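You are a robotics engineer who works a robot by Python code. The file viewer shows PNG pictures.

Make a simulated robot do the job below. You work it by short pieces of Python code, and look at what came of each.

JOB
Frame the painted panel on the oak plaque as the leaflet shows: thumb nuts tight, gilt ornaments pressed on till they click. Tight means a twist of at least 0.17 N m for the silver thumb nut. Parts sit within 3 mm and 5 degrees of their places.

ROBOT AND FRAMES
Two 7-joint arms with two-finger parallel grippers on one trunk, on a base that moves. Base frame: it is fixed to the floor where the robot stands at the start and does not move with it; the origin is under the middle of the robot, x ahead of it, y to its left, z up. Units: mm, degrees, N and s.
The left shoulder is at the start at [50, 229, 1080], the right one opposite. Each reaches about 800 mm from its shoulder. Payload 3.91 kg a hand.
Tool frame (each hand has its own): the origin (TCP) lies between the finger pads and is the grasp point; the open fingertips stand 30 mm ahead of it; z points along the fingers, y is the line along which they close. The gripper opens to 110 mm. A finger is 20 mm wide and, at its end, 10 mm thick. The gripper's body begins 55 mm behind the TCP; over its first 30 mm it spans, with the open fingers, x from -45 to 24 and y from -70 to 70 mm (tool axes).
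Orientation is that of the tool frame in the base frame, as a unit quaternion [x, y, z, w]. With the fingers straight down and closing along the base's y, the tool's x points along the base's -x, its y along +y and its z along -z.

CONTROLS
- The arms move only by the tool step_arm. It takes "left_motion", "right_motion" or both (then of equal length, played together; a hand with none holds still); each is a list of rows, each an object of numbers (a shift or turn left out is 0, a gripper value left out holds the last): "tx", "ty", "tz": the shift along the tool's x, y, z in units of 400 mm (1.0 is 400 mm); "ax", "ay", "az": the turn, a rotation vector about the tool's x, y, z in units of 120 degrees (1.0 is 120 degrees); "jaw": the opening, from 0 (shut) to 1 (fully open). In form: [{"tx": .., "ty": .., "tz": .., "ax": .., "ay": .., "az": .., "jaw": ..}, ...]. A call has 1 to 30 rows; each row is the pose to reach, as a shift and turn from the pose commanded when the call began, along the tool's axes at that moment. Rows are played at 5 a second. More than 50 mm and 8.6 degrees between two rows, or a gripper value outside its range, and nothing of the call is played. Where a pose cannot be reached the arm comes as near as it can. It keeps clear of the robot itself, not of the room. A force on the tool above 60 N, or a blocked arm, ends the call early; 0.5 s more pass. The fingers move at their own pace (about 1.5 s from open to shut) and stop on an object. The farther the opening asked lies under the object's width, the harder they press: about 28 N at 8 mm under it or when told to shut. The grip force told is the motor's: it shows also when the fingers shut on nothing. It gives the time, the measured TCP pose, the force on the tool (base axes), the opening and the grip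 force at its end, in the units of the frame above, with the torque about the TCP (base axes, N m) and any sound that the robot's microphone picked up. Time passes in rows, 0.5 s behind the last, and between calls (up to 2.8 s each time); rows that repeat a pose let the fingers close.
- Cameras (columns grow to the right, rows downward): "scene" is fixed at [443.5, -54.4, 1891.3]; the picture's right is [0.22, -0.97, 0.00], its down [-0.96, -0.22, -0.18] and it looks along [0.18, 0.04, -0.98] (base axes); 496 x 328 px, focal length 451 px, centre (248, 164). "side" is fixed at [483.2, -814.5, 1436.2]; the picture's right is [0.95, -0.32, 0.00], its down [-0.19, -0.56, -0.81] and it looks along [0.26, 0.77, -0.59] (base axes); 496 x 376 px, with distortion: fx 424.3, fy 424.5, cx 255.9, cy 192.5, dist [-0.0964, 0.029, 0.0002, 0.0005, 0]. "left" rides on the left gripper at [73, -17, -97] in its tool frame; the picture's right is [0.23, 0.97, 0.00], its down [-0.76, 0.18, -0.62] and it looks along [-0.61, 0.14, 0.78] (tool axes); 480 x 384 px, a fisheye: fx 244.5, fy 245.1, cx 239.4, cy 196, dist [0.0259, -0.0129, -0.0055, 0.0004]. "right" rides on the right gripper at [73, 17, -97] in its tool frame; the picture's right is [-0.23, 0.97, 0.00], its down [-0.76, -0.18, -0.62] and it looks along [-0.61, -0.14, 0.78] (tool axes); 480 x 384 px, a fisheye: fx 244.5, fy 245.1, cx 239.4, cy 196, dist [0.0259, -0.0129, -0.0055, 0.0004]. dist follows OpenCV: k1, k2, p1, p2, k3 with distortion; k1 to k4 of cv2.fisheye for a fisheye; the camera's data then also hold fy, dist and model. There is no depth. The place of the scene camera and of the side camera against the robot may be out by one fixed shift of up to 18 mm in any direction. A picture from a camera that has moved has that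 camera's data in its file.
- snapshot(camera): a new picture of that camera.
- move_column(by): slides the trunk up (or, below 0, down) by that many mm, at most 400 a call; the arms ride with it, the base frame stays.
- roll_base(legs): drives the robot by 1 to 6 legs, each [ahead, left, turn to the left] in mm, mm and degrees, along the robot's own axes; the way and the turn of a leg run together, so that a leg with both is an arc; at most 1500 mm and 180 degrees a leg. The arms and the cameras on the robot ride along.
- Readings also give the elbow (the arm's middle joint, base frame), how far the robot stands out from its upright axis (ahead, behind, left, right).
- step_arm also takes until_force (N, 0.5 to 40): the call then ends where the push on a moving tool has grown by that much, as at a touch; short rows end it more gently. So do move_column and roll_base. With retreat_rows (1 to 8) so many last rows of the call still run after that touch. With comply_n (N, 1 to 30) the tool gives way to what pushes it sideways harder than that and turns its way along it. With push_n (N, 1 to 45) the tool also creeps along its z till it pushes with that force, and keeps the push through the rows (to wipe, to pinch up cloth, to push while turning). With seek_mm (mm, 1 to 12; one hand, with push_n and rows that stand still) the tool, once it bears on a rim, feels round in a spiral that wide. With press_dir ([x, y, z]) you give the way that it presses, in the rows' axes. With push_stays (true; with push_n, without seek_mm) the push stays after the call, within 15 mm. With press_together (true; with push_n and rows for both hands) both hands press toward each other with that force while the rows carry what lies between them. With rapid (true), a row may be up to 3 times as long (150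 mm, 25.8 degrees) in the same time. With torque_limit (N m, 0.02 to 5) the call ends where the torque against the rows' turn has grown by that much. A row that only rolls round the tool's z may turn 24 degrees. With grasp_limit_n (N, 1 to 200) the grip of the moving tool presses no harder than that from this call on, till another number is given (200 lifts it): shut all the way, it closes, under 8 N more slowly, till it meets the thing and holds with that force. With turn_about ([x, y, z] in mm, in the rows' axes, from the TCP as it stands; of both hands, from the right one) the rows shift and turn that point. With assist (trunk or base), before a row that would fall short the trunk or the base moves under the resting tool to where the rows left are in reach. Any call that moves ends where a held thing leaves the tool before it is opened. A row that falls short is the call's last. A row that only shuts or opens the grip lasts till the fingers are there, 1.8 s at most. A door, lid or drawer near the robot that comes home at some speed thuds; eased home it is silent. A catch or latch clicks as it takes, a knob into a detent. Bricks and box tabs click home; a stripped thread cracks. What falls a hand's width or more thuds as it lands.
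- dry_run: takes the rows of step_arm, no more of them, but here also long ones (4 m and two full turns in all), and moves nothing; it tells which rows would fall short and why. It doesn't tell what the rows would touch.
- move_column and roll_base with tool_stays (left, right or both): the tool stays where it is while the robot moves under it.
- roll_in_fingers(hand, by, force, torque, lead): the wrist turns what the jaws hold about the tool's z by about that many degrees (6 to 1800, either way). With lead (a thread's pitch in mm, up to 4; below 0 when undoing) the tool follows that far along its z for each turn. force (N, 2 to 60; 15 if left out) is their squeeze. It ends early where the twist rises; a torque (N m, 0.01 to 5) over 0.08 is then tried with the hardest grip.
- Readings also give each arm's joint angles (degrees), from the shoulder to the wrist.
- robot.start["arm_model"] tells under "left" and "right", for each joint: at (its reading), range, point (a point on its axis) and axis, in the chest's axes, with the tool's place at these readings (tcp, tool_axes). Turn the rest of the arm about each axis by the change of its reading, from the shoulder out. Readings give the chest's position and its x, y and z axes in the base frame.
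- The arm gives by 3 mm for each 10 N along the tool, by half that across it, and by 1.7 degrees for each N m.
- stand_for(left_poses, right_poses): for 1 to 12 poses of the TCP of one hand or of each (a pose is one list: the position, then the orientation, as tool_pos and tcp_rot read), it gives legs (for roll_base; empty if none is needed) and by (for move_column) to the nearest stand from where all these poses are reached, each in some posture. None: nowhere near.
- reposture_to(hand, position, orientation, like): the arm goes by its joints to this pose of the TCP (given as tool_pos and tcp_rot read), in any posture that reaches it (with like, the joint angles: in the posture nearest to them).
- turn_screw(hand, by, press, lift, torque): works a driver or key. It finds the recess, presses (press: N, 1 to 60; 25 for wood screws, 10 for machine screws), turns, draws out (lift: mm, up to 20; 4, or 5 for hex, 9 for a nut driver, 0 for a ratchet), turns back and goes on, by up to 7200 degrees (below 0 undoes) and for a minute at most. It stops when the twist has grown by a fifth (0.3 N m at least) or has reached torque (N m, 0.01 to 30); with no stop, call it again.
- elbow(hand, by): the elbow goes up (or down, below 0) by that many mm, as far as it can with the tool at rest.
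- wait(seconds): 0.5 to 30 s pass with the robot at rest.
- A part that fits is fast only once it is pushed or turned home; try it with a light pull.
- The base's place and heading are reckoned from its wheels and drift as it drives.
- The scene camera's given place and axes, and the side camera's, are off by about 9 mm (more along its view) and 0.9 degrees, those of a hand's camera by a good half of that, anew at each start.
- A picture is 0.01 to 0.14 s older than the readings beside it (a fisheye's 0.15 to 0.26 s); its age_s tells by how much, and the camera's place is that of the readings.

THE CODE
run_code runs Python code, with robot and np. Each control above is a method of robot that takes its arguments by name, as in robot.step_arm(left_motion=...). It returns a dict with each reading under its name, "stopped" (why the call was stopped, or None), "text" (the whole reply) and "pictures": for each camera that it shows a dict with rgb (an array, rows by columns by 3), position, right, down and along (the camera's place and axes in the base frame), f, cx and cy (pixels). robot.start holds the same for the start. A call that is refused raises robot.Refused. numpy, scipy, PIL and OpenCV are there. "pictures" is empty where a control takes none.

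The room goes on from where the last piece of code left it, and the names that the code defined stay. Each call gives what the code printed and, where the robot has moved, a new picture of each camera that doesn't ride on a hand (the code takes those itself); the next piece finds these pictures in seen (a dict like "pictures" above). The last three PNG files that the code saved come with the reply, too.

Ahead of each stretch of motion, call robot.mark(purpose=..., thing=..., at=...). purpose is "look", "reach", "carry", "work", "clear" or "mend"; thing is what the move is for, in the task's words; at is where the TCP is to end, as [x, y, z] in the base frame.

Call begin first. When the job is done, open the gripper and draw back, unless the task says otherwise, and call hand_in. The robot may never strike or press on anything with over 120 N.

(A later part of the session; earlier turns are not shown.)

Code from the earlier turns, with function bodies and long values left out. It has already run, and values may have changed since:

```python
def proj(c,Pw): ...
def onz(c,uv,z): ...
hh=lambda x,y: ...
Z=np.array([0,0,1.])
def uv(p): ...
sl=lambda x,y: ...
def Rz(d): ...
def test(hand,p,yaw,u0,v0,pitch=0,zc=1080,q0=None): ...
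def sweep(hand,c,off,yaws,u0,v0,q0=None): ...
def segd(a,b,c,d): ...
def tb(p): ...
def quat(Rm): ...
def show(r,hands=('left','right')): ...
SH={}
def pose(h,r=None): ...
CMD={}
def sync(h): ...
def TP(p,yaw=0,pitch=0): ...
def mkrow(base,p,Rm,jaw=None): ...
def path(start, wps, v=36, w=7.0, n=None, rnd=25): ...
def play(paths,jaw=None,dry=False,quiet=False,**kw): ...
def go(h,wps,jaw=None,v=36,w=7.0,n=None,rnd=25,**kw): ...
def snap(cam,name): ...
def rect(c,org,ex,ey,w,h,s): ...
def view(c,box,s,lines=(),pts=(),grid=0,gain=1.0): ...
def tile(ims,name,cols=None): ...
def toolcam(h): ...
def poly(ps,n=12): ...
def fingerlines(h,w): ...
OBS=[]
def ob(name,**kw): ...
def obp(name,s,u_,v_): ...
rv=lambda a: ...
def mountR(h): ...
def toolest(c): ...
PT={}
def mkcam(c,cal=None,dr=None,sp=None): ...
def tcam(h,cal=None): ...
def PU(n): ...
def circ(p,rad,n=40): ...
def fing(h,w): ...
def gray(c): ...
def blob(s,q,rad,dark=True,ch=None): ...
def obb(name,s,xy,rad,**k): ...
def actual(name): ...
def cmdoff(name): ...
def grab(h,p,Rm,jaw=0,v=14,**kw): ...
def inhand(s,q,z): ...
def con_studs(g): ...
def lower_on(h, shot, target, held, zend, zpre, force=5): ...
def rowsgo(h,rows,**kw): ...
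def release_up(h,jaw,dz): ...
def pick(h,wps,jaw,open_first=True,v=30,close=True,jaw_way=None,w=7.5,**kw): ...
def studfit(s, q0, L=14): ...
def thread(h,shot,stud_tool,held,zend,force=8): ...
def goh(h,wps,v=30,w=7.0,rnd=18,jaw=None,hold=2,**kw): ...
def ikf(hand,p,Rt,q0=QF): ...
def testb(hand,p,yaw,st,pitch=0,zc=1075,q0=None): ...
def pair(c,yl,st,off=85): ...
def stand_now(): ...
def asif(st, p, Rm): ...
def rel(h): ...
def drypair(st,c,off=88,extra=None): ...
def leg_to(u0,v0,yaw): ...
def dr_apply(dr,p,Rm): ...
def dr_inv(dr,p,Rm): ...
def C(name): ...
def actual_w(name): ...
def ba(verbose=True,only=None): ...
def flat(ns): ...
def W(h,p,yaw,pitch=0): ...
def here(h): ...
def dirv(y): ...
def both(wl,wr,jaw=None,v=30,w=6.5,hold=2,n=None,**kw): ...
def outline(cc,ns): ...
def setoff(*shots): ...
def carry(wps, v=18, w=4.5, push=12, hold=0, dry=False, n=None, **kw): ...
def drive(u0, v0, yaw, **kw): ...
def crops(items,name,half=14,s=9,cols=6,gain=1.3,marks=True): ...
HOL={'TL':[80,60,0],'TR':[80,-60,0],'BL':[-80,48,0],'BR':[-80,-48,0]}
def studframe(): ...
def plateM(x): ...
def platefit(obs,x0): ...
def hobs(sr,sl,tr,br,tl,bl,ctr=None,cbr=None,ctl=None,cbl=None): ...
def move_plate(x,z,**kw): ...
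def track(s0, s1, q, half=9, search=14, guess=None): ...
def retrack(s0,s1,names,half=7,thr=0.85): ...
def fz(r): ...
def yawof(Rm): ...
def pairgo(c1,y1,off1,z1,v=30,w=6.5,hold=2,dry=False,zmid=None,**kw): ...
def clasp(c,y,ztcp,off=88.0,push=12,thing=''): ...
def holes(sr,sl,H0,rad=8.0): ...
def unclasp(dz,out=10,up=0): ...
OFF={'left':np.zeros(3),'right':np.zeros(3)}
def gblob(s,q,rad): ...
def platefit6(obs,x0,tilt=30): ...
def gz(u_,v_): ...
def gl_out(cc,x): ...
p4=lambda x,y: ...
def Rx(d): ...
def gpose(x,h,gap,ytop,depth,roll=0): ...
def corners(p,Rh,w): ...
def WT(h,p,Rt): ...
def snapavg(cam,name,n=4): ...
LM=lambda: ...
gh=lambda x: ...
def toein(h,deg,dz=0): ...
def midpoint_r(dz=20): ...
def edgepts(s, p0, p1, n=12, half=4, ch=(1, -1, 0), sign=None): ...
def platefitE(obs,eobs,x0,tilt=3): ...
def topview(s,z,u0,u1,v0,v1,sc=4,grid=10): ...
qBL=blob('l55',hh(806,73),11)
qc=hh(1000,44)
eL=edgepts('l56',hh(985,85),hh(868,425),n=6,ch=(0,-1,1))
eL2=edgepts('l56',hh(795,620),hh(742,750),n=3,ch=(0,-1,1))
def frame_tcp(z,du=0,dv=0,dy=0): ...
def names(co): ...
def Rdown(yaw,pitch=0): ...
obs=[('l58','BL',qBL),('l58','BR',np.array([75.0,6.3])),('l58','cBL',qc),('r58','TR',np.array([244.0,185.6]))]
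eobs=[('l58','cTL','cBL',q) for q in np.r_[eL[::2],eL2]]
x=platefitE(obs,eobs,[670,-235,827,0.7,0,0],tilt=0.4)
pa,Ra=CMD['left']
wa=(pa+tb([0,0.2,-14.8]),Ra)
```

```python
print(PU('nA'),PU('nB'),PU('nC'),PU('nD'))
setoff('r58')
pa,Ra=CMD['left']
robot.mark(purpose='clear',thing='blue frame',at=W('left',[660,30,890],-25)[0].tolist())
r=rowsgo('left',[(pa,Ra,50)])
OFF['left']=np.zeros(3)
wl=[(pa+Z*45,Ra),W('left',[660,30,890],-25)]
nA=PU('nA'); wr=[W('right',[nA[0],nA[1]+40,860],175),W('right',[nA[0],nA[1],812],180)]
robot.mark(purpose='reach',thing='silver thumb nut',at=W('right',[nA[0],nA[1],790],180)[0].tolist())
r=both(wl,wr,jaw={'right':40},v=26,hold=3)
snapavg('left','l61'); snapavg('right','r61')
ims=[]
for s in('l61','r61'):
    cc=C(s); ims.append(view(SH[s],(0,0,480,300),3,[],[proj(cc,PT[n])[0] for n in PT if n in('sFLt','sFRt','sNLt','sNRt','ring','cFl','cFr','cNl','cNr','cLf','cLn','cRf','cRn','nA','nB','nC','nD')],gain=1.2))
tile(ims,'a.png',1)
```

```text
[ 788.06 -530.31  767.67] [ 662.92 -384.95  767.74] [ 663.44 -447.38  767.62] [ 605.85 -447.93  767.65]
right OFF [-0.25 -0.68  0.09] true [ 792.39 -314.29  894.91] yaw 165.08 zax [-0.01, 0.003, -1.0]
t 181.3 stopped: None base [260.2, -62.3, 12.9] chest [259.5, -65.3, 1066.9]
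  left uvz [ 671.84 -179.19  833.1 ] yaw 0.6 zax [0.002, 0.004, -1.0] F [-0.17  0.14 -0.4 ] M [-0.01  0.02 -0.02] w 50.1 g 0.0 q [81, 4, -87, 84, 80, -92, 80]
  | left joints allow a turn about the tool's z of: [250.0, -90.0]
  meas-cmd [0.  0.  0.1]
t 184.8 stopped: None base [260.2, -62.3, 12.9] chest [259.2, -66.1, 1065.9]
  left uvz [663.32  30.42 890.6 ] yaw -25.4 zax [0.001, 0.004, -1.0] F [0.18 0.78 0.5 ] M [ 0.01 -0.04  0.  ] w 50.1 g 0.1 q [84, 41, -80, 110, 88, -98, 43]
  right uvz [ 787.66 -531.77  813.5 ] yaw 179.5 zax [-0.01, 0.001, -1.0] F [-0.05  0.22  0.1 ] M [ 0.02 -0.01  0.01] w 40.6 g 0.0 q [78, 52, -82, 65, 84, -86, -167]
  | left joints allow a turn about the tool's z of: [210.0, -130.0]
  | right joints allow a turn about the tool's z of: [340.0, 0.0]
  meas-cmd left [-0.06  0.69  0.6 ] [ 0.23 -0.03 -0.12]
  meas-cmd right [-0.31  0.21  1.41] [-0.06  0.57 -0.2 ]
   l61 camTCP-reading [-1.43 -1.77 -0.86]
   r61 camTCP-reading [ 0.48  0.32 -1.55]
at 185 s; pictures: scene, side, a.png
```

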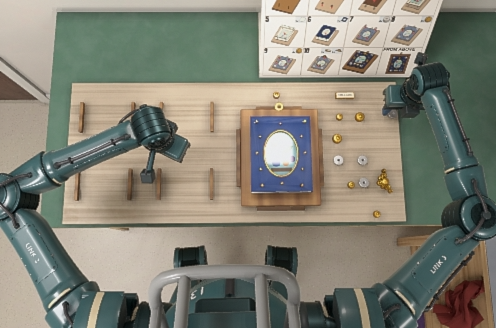

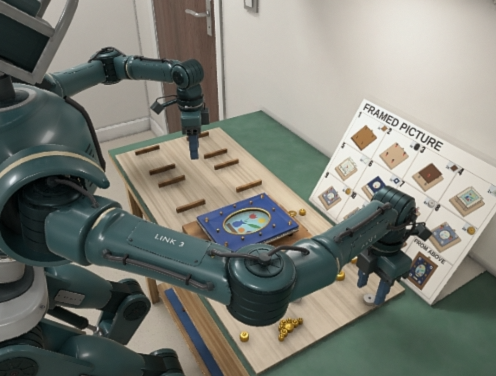

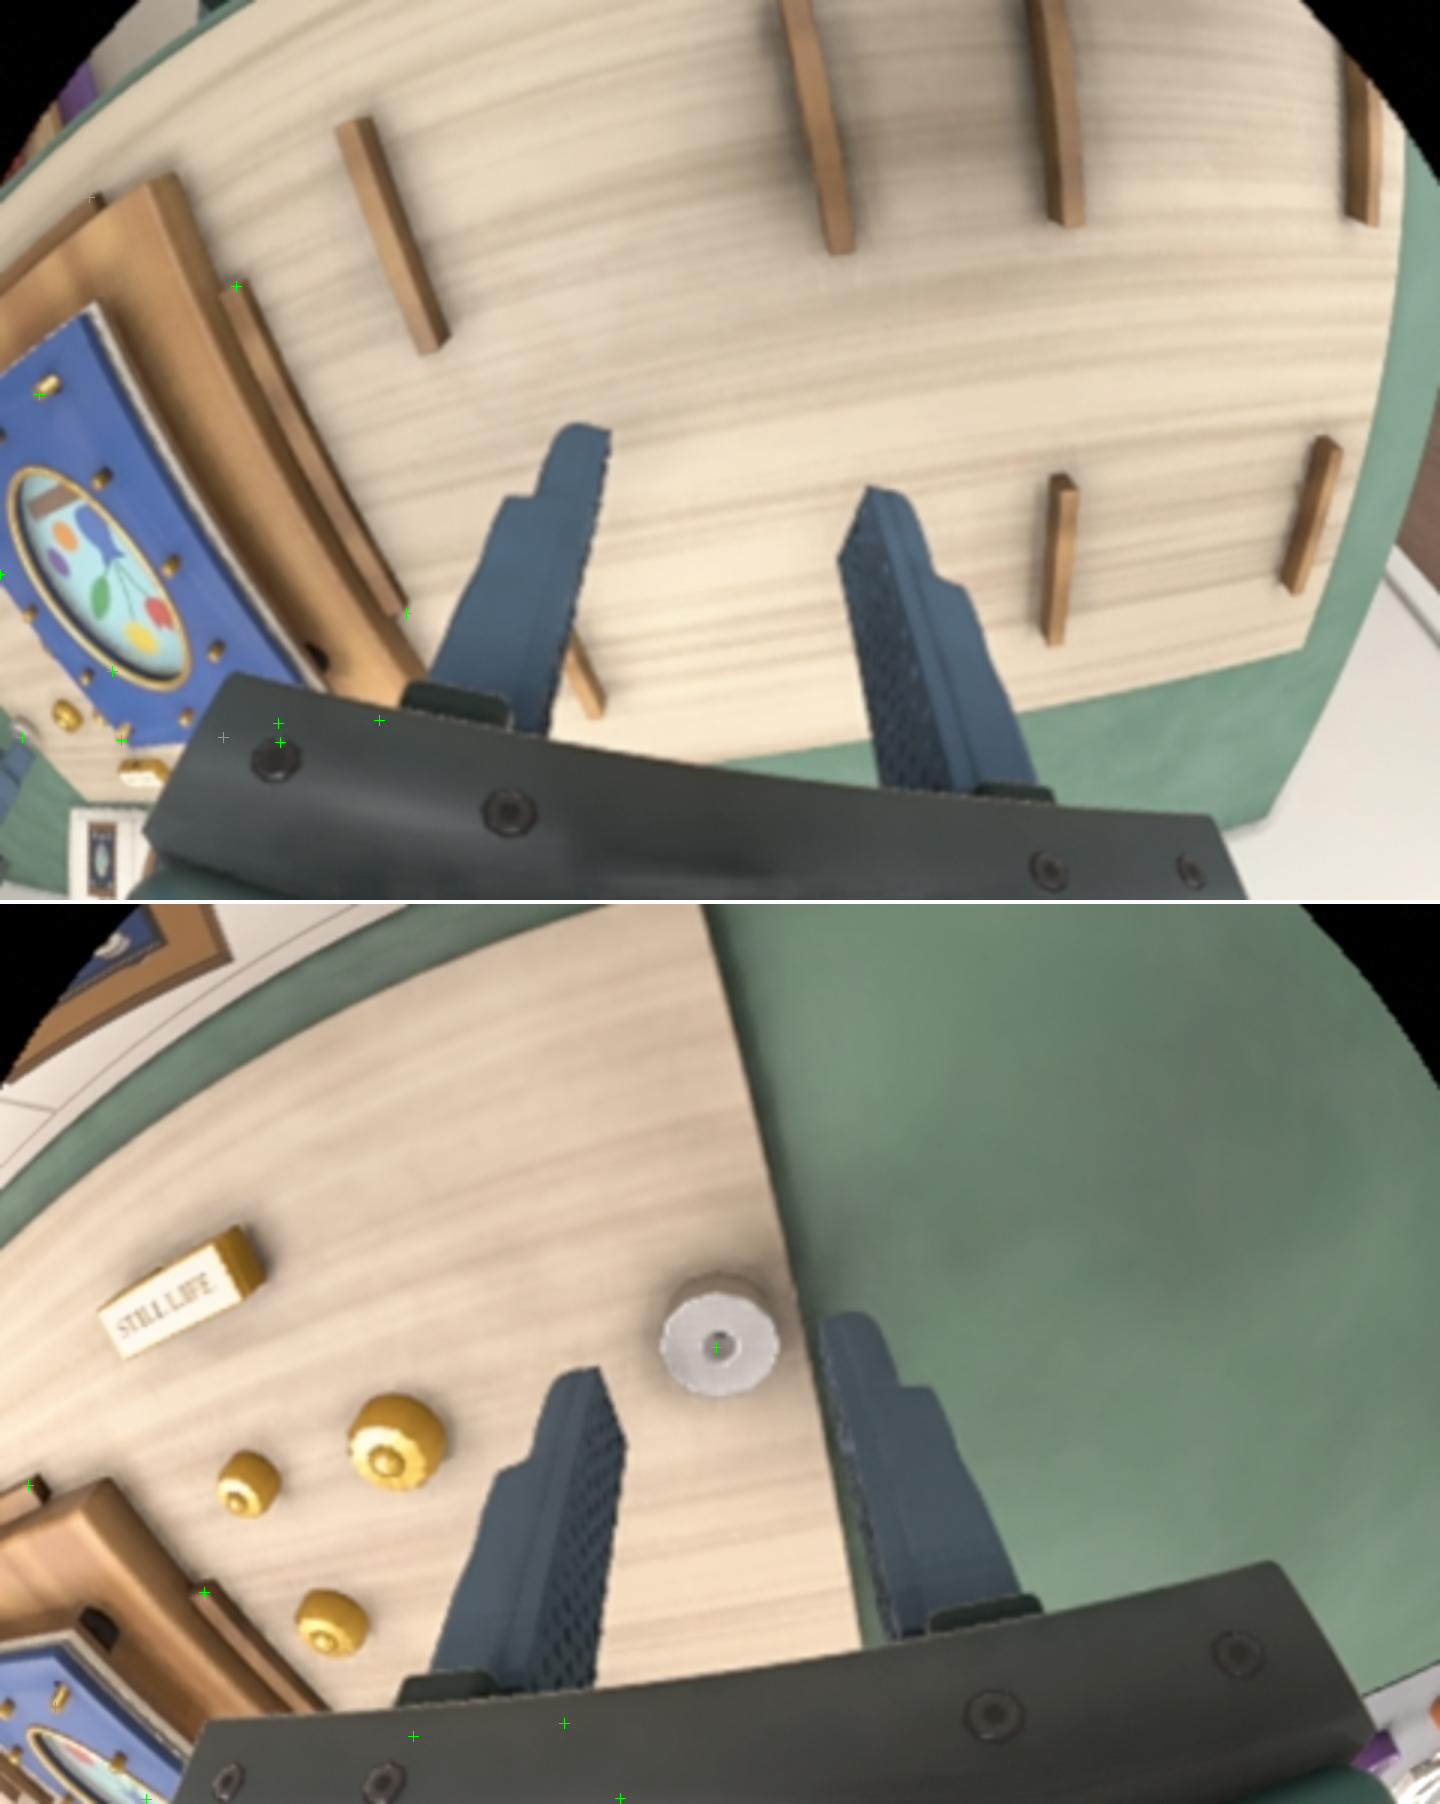

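```python
Y=904
crops([('r61',hh(720,1345-Y),'nA'),('r61',hh(388,1462-Y),'L1'),('r61',hh(237,1502-Y),'S1'),('r61',hh(326,1642-Y),'L2'),
('r58',hh(1113,1098-Y),'L1'),('r58',hh(965,1156-Y),'S1'),('r58',hh(413,1242-Y),'S0'),('r52',(562/2.5-.5,35/2.5+39.5),'S0'),('r52',(1130/2.5-.5,148/2.5+39.5),'L1'),('r52',(1036/2.5-.5,151/2.5+39.5),'S1'),('r52',(1000/2.5-.5,283/2.5+39.5),'L2'),('l58',hh(40,541),'L1')],'a.png',half=22,s=8,cols=4,gain=1.0)
```

```text
at 185 s; pictures: a.png
```

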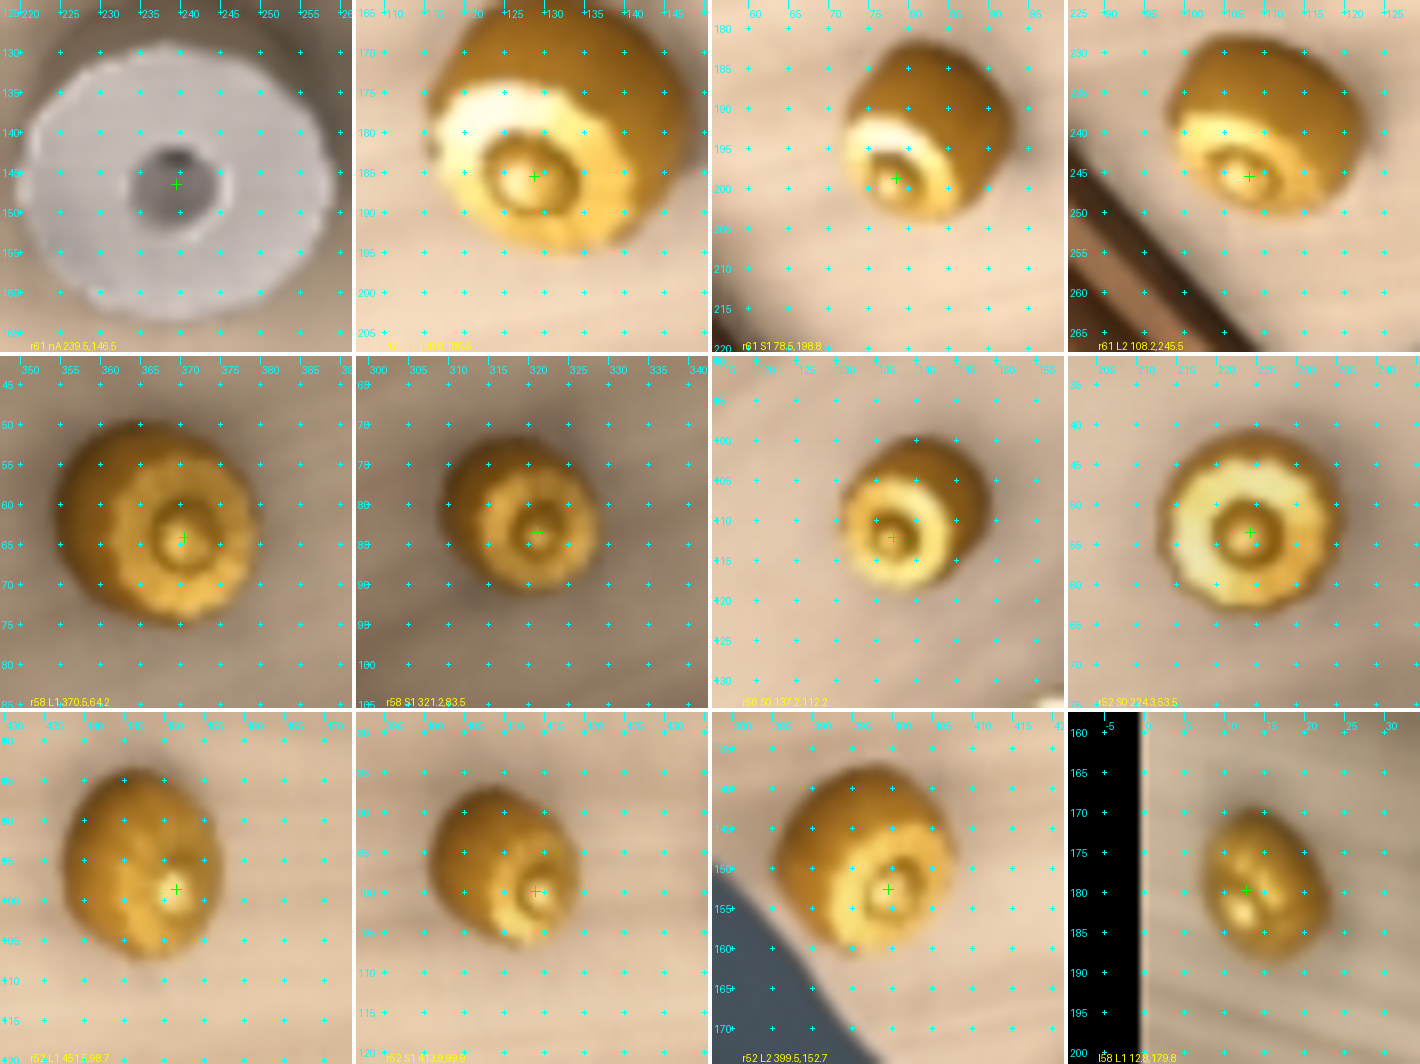

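```python
def ob25(n,s,x_,y_): obp(n,s,x_/2.5-.5,y_/2.5+39.5)
for n,q in dict(ring=(606,151),cFl=(433,166),cFr=(781,93),sFLt=(457,394),fFR=(152,192),nC=(1077,360)).items(): ob25(n,'r52',*q)
for s,dd_ in {'r61':dict(L1=(128.4,185.3),S1=(78.5,198.6),L2=(107.8,245.3),nA=(239.5,147.0)),'r58':dict(L1=(370.9,63.9),S1=(321.0,83.5),S0=(137.4,112.2)),'r52':dict(S0=(224.0,53.8),L1=(451.5,98.0),S1=(414.2,99.8),L2=(399.8,152.6))}.items():
    for n,q in dd_.items(): obp(n,s,*q)
ob('cRf',r61=(208,1583-Y))if False else None
for n,p_ in dict(L1=(783,-449,772),S1=(783,-395,772),L2=(725,-385,772),S0=(838,-230,772)).items(): PT[n]=tb(np.array(p_,float))
sg=ba(only=['r61','r52','r58']); setoff('r61')
for n in('L1','L2','S0','S1','nA'): print(n,PU(n),sg[n])
zt=uv(actual_w('r61')[0])[2]-PU('nA')[2]; t=tcam('right')
print(zt,onz(t,[239.5,147.0],zt),[np.ravel(onz(t,q,zt)).round(1) for q in([219.7,146.5],[259.3,146.5],[239.5,128.8],[239.5,163.6],[233.5,147],[245,147])])
```

```text
left [ 1.5  -2.14  2.37  0.17  0.1   0.39] +- [0.27 0.24 0.32 0.08 0.07 0.06]
right [-3.03 -1.67  6.47  0.46 -0.4  -0.21] +- [0.24 0.22 0.29 0.08 0.07 0.05]
drift {0: array([-1.9 ,  2.75,  0.22]), 2: array([-2.14, -5.53, -0.55]), 3: array([-1.63, -0.85,  0.16]), 4: array([-2.14, -4.57, -0.3 ]), 5: array([-1.74, -0.68,  0.33])}
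l26 rms 0.5 [ 0.4  -0.12  0.45 -0.03  0.06 -0.06] [('cLn', [-1.5, -0.1])]
le0 rms 0.42 [ 0.02 -0.05  0.18 -0.02 -0.02 -0.08] [('bcNR', [0.6, -1.3])]
r52 rms 0.57 [ 0.51  0.31 -0.42 -0.07  0.03 -0.08] [('cFl', [-1.5, 1.3])]
r58 rms 0.18 [ 0.26  0.15 -0.3   0.03 -0.03 -0.03] []
r61 rms 0.09 [-0.04  0.38  0.25  0.03  0.    0.01] []
right OFF [ 0.04 -0.74 -0.88] true [ 787.8  -530.25  812.97] yaw 179.87 zax [-0.01, 0.002, -1.0]
L1 [ 779.35 -445.39  768.91] [0.61 0.64 0.7 ]
L2 [ 720.65 -384.27  769.23] [0.73 0.71 0.81]
S0 [ 836.65 -228.68  769.4 ] [0.57 0.64 1.61]
S1 [ 779.08 -391.94  769.37] [0.57 0.62 0.75]
nA [ 788.01 -530.53  767.62] [0.6  0.6  0.38]
45.34700829804399 [ 0.61  0.4  45.35] [array([  3.8, -11.5,  45.3]), array([-1.8, 12.5, 45.3]), array([12.6,  3.2, 45.3]), array([-11.2,  -2.3,  45.3]), array([ 1.5, -3.2, 45.3]), array([-0.2,  3.7, 45.3])]
at 185 s; pictures: none, as the robot has not moved
```

```python
ROFF=[np.array([0.08,-0.55,0.15])]
def WR(p,yaw):
    a_,b_=W('right',p,yaw); return a_,rv(np.radians(ROFF[0]))@b_
nA=PU('nA'); wa=WR([nA[0],nA[1],790],180)
r=grab('right',*wa,jaw=0,v=7,grasp_limit_n=200)
snapavg('right','r62')
view(SH['r62'],(170,110,310,230),7,grid=10).save('a.png')
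```

```text
t 187.0 stopped: None base [260.2, -62.3, 12.9] chest [259.1, -66.1, 1065.9]
  right uvz [ 786.9  -532.42  788.6 ] yaw -180.0 zax [-0.002, 0.0, -1.0] F [-0.44 -1.03  0.3 ] M [ 0.01 -0.01  0.01] w 23.6 g 28.6 q [76, 51, -82, 64, 84, -83, -167]
  | right joints allow a turn about the tool's z of: [340.0, 0.0]
  meas-cmd [-1.29 -0.15 -0.52]
   r62 camTCP-reading [ 0.56 -0.48 -1.65]
at 187 s; pictures: scene, side, a.png
```

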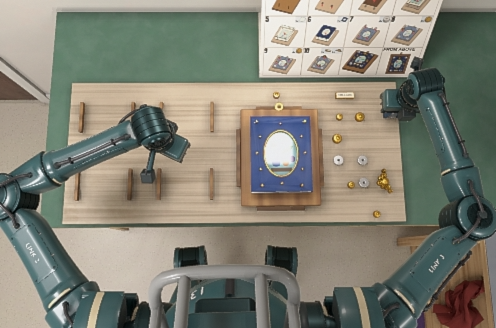

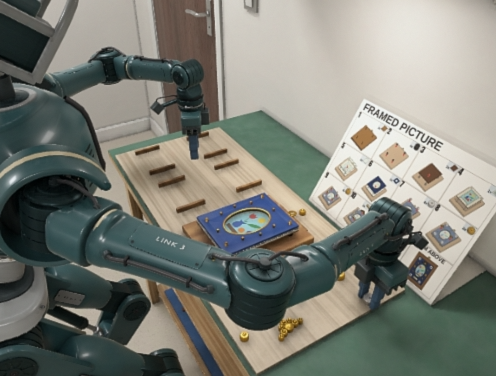

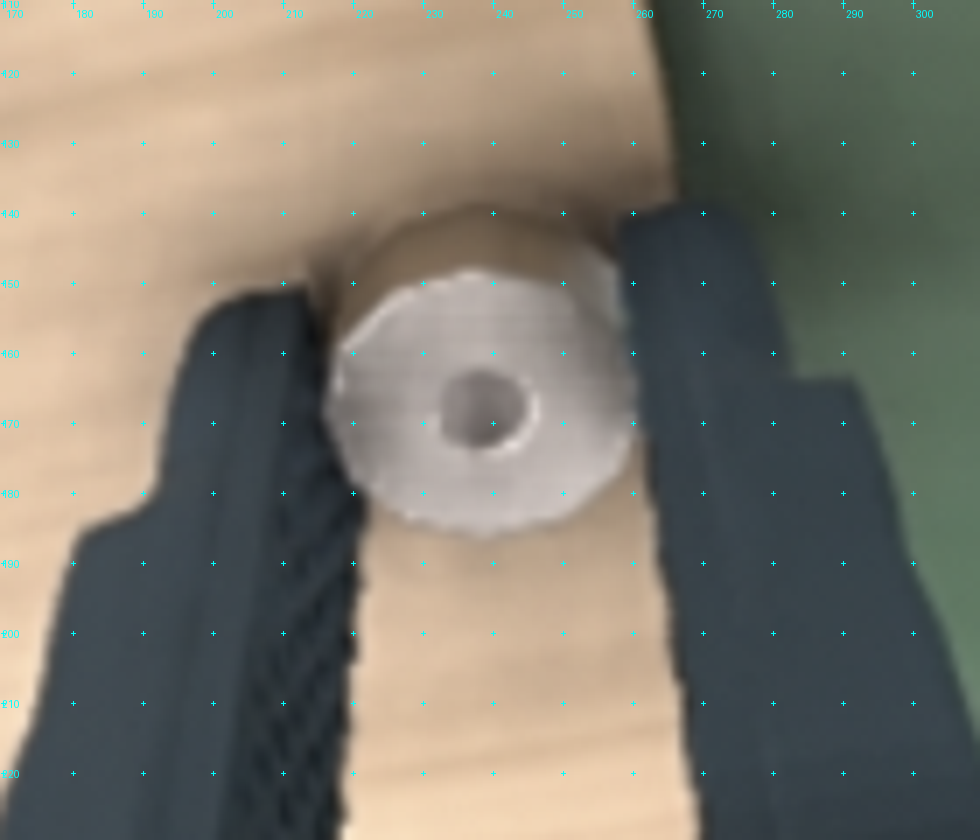

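```python
t=tcam('right')
for zt in(20,21,22,23): print(zt,onz(t,[238.8,167.9],zt))
sp=PU('sFRt'); nA=PU('nA')
robot.mark(purpose='carry',thing='silver thumb nut',at=WR([sp[0],sp[1],846],195)[0].tolist())
OFF['right']=tb([0.3,-0.7,0.5])
r=goh('right',[WR([nA[0],nA[1]+3,835],180),WR([770,-400,876],188),WR([sp[0],sp[1],874],195)],v=26,hold=3)
snapavg('right','r63')
cc=C('r63'); view(SH['r63'],(0,0,480,300),3,[],[proj(cc,PT[n])[0] for n in PT if n in('sFLt','sFRt','sNLt','sNRt','ring','cFl','cFr','cRf','cRn','nB','nC','nD','L1','L2','S0','S1')],gain=1.2).save('a.png')
```

```text
20 [ 1.4  -0.01 20.  ]
21 [ 0.78 -0.15 21.  ]
22 [ 0.16 -0.28 22.  ]
23 [-0.47 -0.42 23.  ]
t 190.7 stopped: None base [260.2, -62.3, 12.9] chest [259.2, -66.0, 1065.9]
  right uvz [ 752.74 -294.18  876.4 ] yaw -165.4 zax [0.004, 0.004, -1.0] F [ 0.59 -0.13  0.6 ] M [-0.03 -0.04  0.01] w 23.6 g 27.2 q [85, 36, -82, 88, 86, -94, -143]
  | right joints allow a turn about the tool's z of: [320.0, -20.0]
  meas-cmd [0.27 1.86 1.9 ]
   r63 camTCP-reading [ 0.46 -0.31 -1.5 ]
at 191 s; pictures: scene, side, a.png
```

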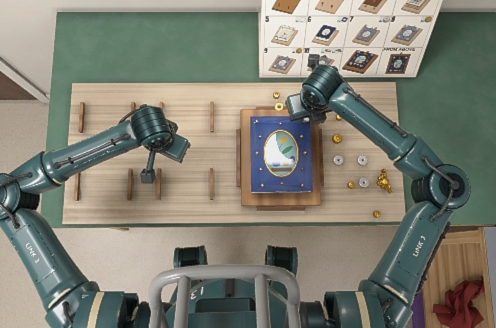

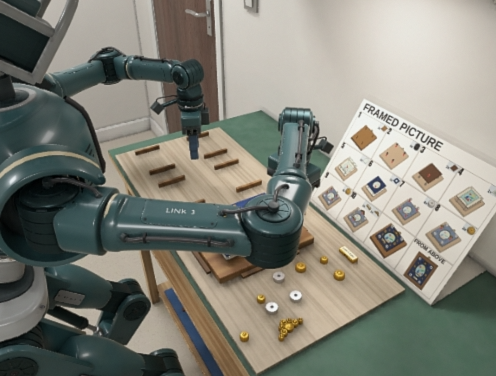

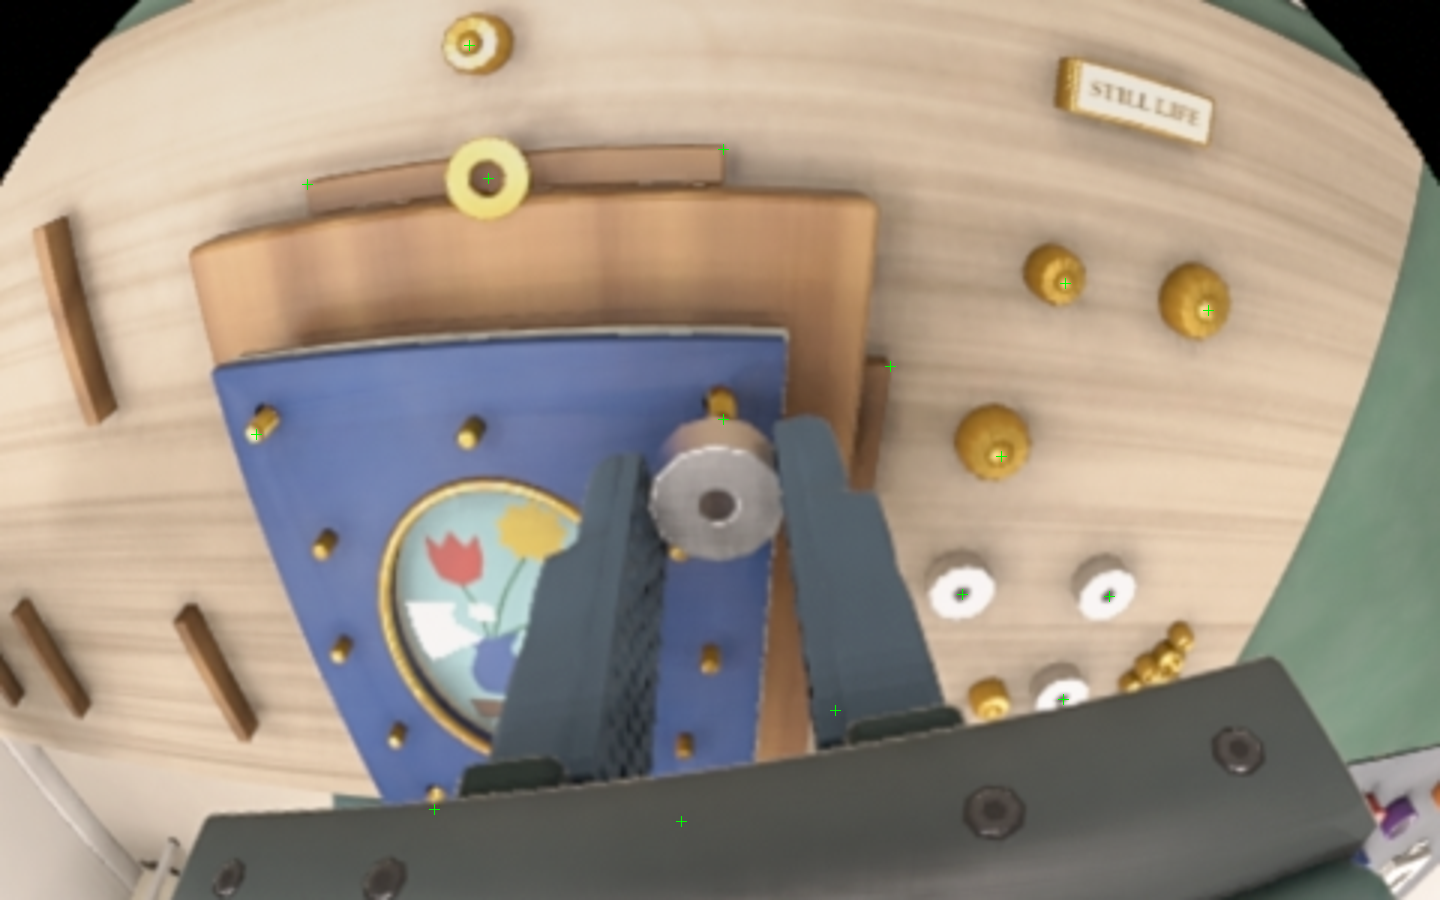

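```python
for n,xy in dict(ring=(487,178),cFl=(307,184),cFr=(724,146),sFLt=(254,434),cRf=(890,364),S0=(469,43),S1=(1065,283),L1=(1208,309),L2=(999,455)).items(): ob(n,r63=xy)
for n,xy in dict(nB=(962,594),nC=(1108,595),nD=(1063,698)).items(): obb(n,'r63',xy,4)
sg=ba(only=['r63']); setoff('r63')
def intool(s,Pw):
    p_,R_=actual_w(s); return R_.T@(np.array(Pw)-p_)
print('stud in tool',intool('r63',PT['sFRt']),PU('sFRt'))
cc=C('r63'); view(SH['r63'],(210,115,270,195),10,[proj(cc,[PT['sFRt']-Z*k for k in(0,9)])],[proj(cc,PT['sFRt'])[0]],grid=5,gain=1.2).save('a.png')
```

```text
nB r63 [961.82 594.08] (962, 594)
nC r63 [1108.16  595.84] (1108, 595)
nD r63 [1064.54  712.22] (1063, 698)
left [ 1.51 -2.13  2.38  0.17  0.1   0.39] +- [0.27 0.24 0.32 0.08 0.07 0.06]
right [-3.09 -1.68  6.46  0.43 -0.39 -0.2 ] +- [0.24 0.21 0.29 0.08 0.06 0.05]
drift {0: array([-1.88,  2.75,  0.22]), 2: array([-2.15, -5.53, -0.55]), 3: array([-1.62, -0.85,  0.15]), 4: array([-2.14, -4.58, -0.31]), 5: array([-1.77, -0.69,  0.32])}
l26 rms 0.5 [ 0.39 -0.12  0.44 -0.03  0.06 -0.06] [('cLn', [-1.5, -0.2])]
le0 rms 0.42 [ 0.01 -0.04  0.19 -0.02 -0.02 -0.09] [('bcNR', [0.6, -1.3])]
r52 rms 0.58 [ 0.52  0.32 -0.47 -0.05  0.02 -0.09] [('cFl', [-1.5, 1.3])]
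r63 rms 0.87 [-0.38 -0.33 -0.27  0.01 -0.02  0.03] [('nD', [-0.4, -4.1])]
right OFF [ 0.03 -1.45 -0.94] true [ 750.92 -293.82  875.44] yaw -165.12 zax [0.003, 0.003, -1.0]
stud in tool [-0.64  0.78 59.62] [ 750.7  -294.56  815.82]
at 191 s; pictures: a.png
```

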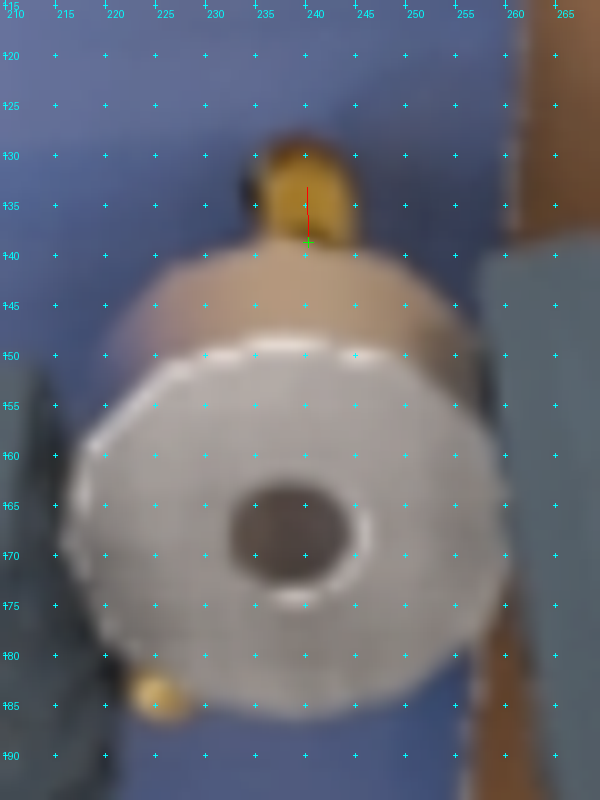

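```python
OBS[:]=[o for o in OBS if o[:2]!=('nD','r63')]; ob('nD',r63=(1063,698))
HELD=np.array([0.9,-0.1,31.0])
def gap(s,target,held=None):
    p_,R_=actual_w(s); return np.array(target)-(p_+R_@(HELD if held is None else held))
def autolm(s0,s1,thr=0.8,skip=()):
    ns=[o[0] for o in OBS if o[1]==s0 and o[0] not in skip]
    ns=[n for n in ns if (lambda q:8<q[0]<472 and 8<q[1]<376)(proj(C(s1),PT[n])[0])]
    retrack(s0,s1,ns,thr=thr)
    for it in range(2):
        ba(verbose=False); cc=C(s1)
        e={o[0]:np.abs(proj(cc,PT[o[0]])[0]-o[2]).max() for o in OBS if o[1]==s1}
        bad=[n for n in e if e[n]>1.5]
        if not bad: break
        print('drop',{n:round(e[n],1) for n in bad}); OBS[:]=[o for o in OBS if not(o[1]==s1 and o[0] in bad)]
    print(s1,len(e),'pts, max res',round(max(e.values()),2)); setoff(s1)
sg=ba(verbose=False)
g_=gap('r63',PT['sFRt']); print(uv(g_))
pa,Ra=CMD['right']
r=goh('right',[(pa+g_+Z*3.0,Ra)],v=8,hold=3,until_force=5)
snapavg('right','r64'); autolm('r63','r64'); print(uv(gap('r64',PT['sFRt'])))
cc=C('r64'); view(SH['r64'],(160,90,320,220),6,[],[proj(cc,PT['sFRt'])[0]],gain=1.2).save('a.png')
```

```text
[ -1.26  -1.23 -28.8 ]
t 192.7 stopped: None base [260.2, -62.3, 12.9] chest [259.2, -66.1, 1065.9]
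  right uvz [ 750.54 -296.66  849.7 ] yaw -165.0 zax [0.002, 0.004, -1.0] F [-0.73 -0.04  0.5 ] M [ 0.02 -0.05  0.01] w 23.6 g 27.8 q [82, 37, -83, 88, 84, -92, -144]
  | right joints allow a turn about the tool's z of: [320.0, -20.0]
  meas-cmd [-0.67  0.61  1.  ]
   r64 camTCP-reading [ 1.09  0.98 -1.05]
lost nD r64 0.59
r64 11 pts, max res 0.68
right OFF [-0.06 -0.73 -0.22] true [ 749.78 -295.79  848.92] yaw -164.66 zax [0.002, 0.002, -1.0]
[ 0.02  0.82 -2.08]
at 193 s; pictures: scene, side, a.png
```

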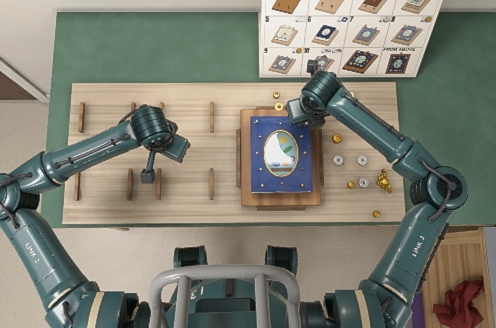

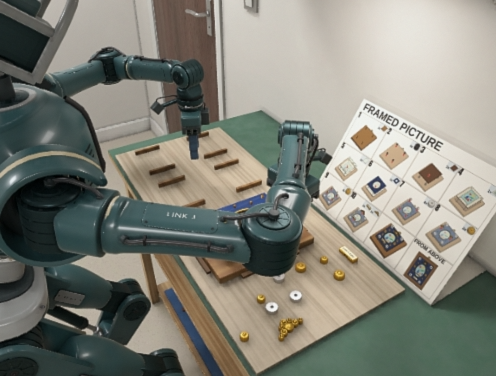

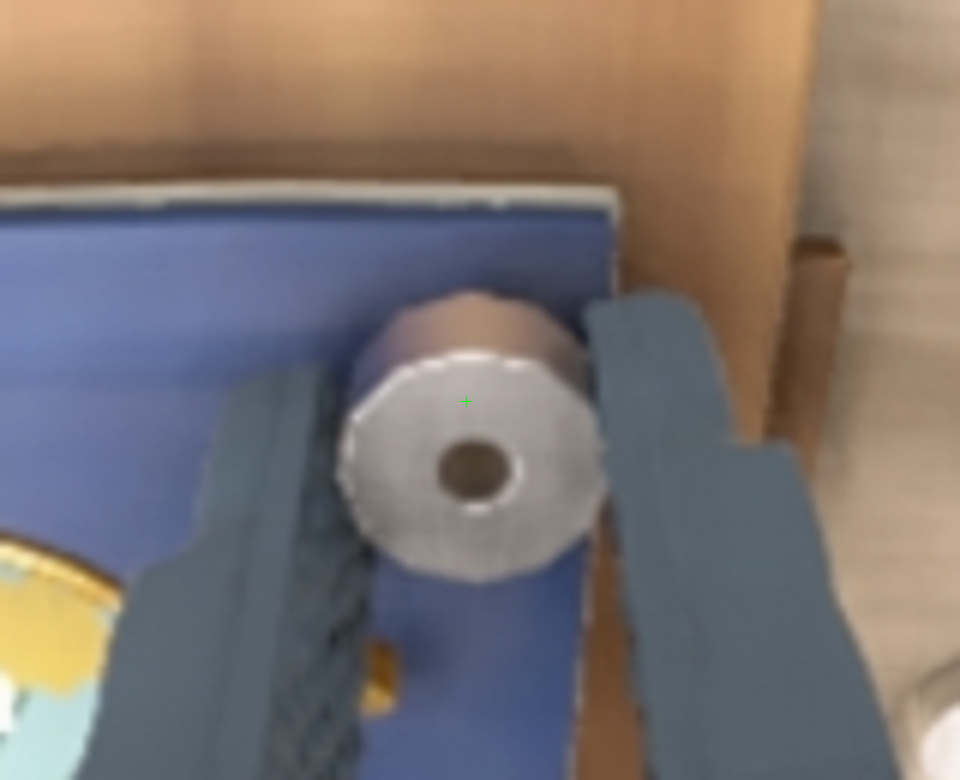

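```python
g_=gap('r64',PT['sFRt']); g_[2]=0
pa,Ra=CMD['right']
rows=[(pa+g_-Z*0.3,Ra,None)]+[(pa+g_-Z*k,Ra,None) for k in np.arange(1,9.1,1)]
r=rowsgo('right',rows,until_force=4)
snapavg('right','r65'); autolm('r64','r65'); print(uv(gap('r65',PT['sFRt'])))
cc=C('r65'); view(SH['r65'],(160,90,320,220),6,[],[proj(cc,PT['sFRt'])[0]],gain=1.2).save('a.png')
```

```text
t 195.0 stopped: stopped in row 9 (right hand): the force on the tool changed by as much as was asked; the commanded pose now lies on the row's line, as far along as the tool got base [260.2, -62.3, 12.9] chest [259.2, -66.0, 1065.9]
  right uvz [ 749.43 -296.62  844.8 ] yaw -165.0 zax [0.002, 0.004, -1.0] F [ 0.56 -0.23 -0.6 ] M [-0.01  0.04  0.02] w 23.6 g 28.3 q [82, 37, -84, 88, 83, -91, -144]
  | right joints allow a turn about the tool's z of: [320.0, -20.0]
  | stopped in row 9 (right hand): the force on the tool changed by as much as was asked; the commanded pose now lies on the row's line, as far along as the tool got
  resync [-1.8  -0.16  5.1 ]
   r65 camTCP-reading [ 2.05  1.18 -1.15]
r65 11 pts, max res 0.62
right OFF [-1.63 -0.54  0.94] true [ 749.59 -295.32  843.86] yaw -164.64 zax [0.002, 0.003, -1.0]
[0.21 0.31 3.01]
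at 195 s; pictures: scene, side, a.png
```

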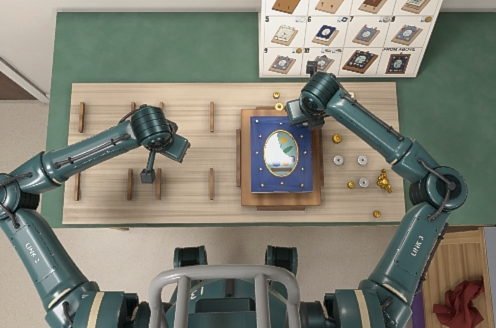

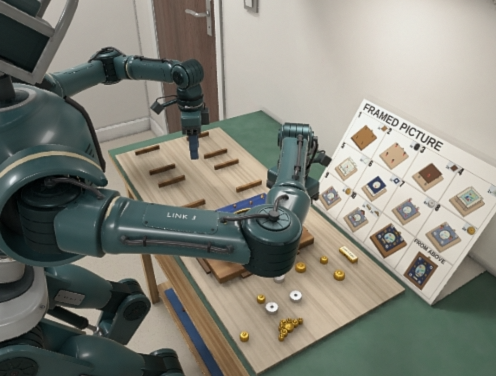

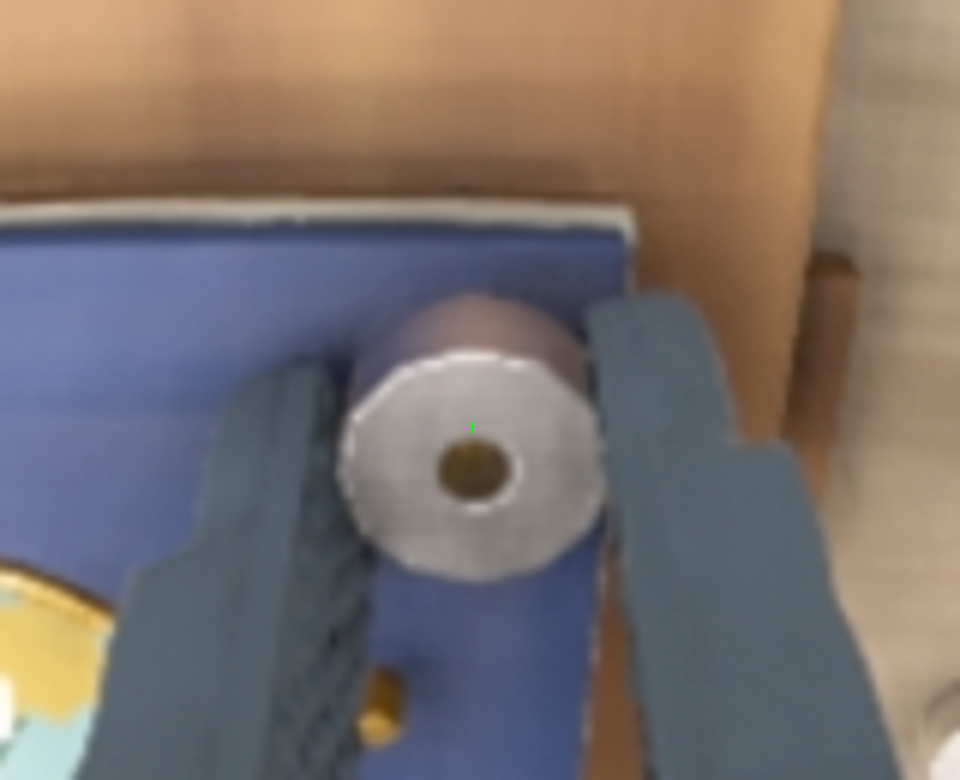

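```python
robot.mark(purpose='work',thing='silver thumb nut',at=(pose('right')[0]-5*Z).tolist())
def twist(deg,step=20,**kw):
    n=int(np.ceil(abs(deg)/step))+1; f=np.r_[0.4,np.ones(n-2),0.6].cumsum(); f/=f[-1]
    rows=[dict(az=float(deg*k/120)) for k in f]+[dict(az=deg/120)]
    r=robot.step_arm(right_motion=rows,**kw); show(r,('right',)); sync('right'); return r
r=twist(300,turn_about=[0.9,-0.1,26],push_n=3,torque_limit=0.12)
snapavg('right','r66')
cc=C('r66'); view(SH['r66'],(0,0,480,300),3,[],[proj(cc,PT[n])[0] for n in PT if n in('sFLt','sFRt','sNLt','sNRt','ring','cFl','cFr','cRf','cRn','nB','nC','nD','L1','L2','S0','S1')],gain=1.2).save('a.png')
```

```text
t 198.6 stopped: None base [260.2, -62.2, 12.9] chest [259.0, -66.0, 1065.9]
  right uvz [ 751.24 -297.64  842.2 ] yaw -105.4 zax [0.002, 0.001, -1.0] F [ 0.16 -0.65  2.9 ] M [ 0.03 -0.02  0.  ] w 23.5 g 28.0 q [64, 31, -57, 88, 66, -107, 152]
  | right joints allow a turn about the tool's z of: [20.0, -320.0]
   r66 camTCP-reading [-1.06  0.96 -0.33]
at 199 s; pictures: scene, side, a.png
```

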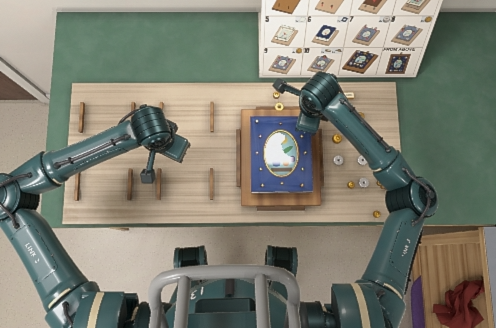

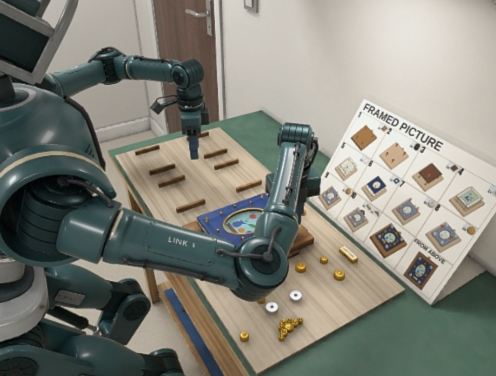

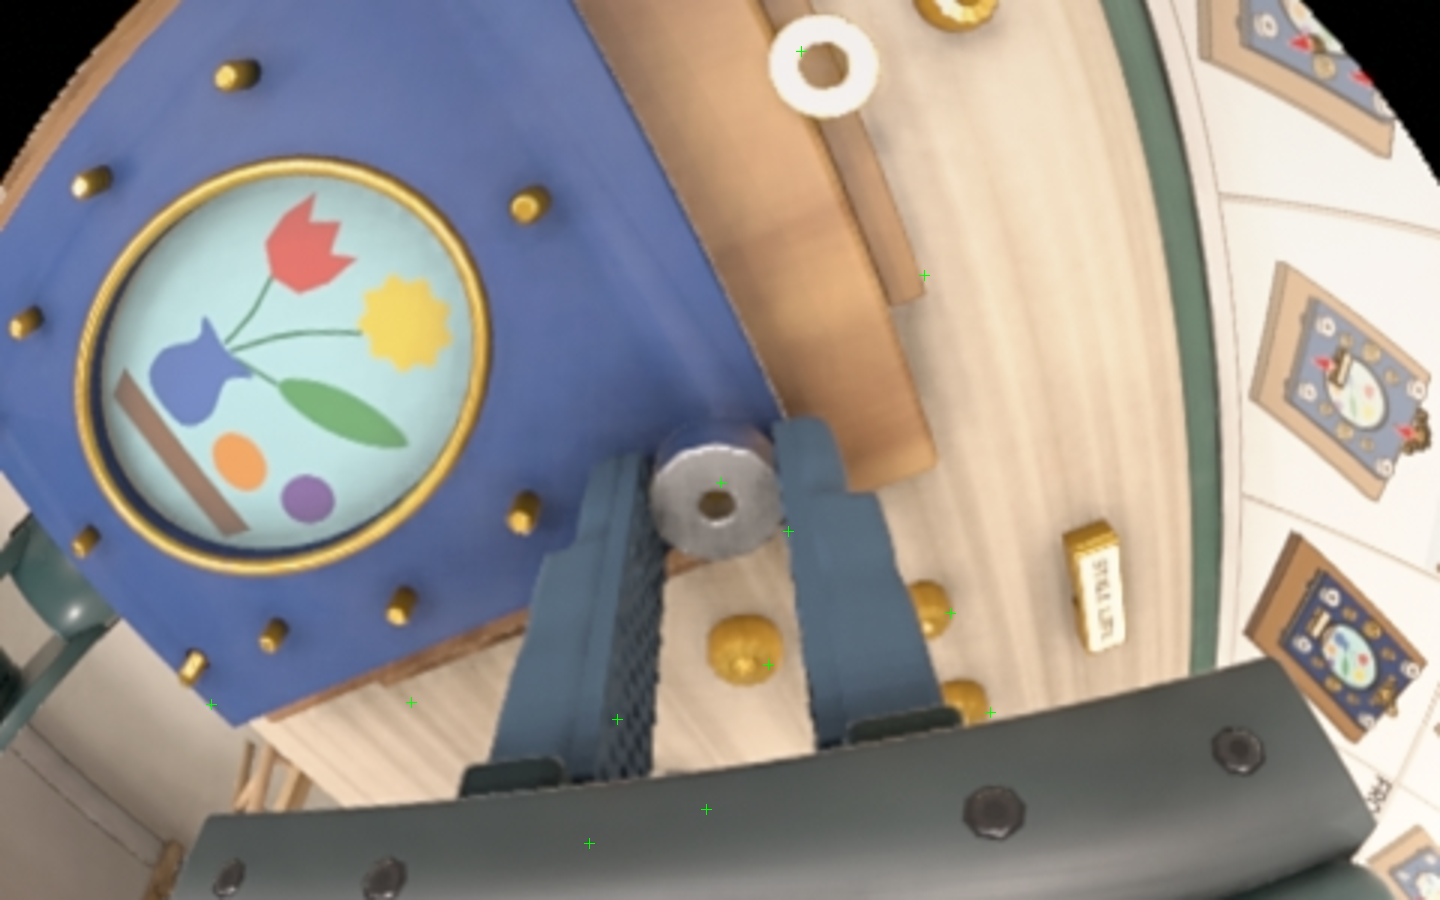

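```python
r=robot.roll_in_fingers(hand='right',by=1800,force=15,torque=0.23,lead=0.8); show(r,('right',)); sync('right')
print({k:v for k,v in r.items() if k not in('pictures','text') and not k.startswith(('left','right'))})
snapavg('right','r67')
cc=C('r67'); view(SH['r67'],(0,0,480,300),3,[],[proj(cc,PT[n])[0] for n in PT if n in('sFLt','sFRt','sNLt','sNRt','ring','cFl','cFr','cRf','cRn','nB','nC','nD','L1','L2','S0','S1')],gain=1.2).save('a.png')
```

```text
t 263.1 stopped: None base [260.2, -62.3, 12.9] chest [259.8, -65.5, 1065.8]
  right uvz [ 752.11 -296.09  839.8 ] yaw -105.9 zax [-0.001, -0.014, -1.0] F [ 0.29 -0.07 -0.3 ] M [0.   0.01 0.01] w 37.7 g 0.1 q [56, 25, -43, 88, 54, -115, 148]
  | fingers rolled: 1080.0
  | strokes: 7
{'stopped': None, 'time_s': 263.1, 'trunk travel left (down, up)': [-285.0, 218.0], 'robot x, y, heading': [260.2, -62.3, 12.9], 'stands out': [573.0, 295.0, 482.0, 420.0], 'chest position': [259.8, -65.5, 1065.8], 'chest axes': [[0.9751, 0.2216, 0.0], [-0.2216, 0.9751, 0.0], [0.0, 0.0, 1.0]], 'fingers rolled': 1080.0, 'strokes': 7}
   r67 camTCP-reading [ 0.15  0.97 -0.52]
at 263 s; pictures: scene, side, a.png
```

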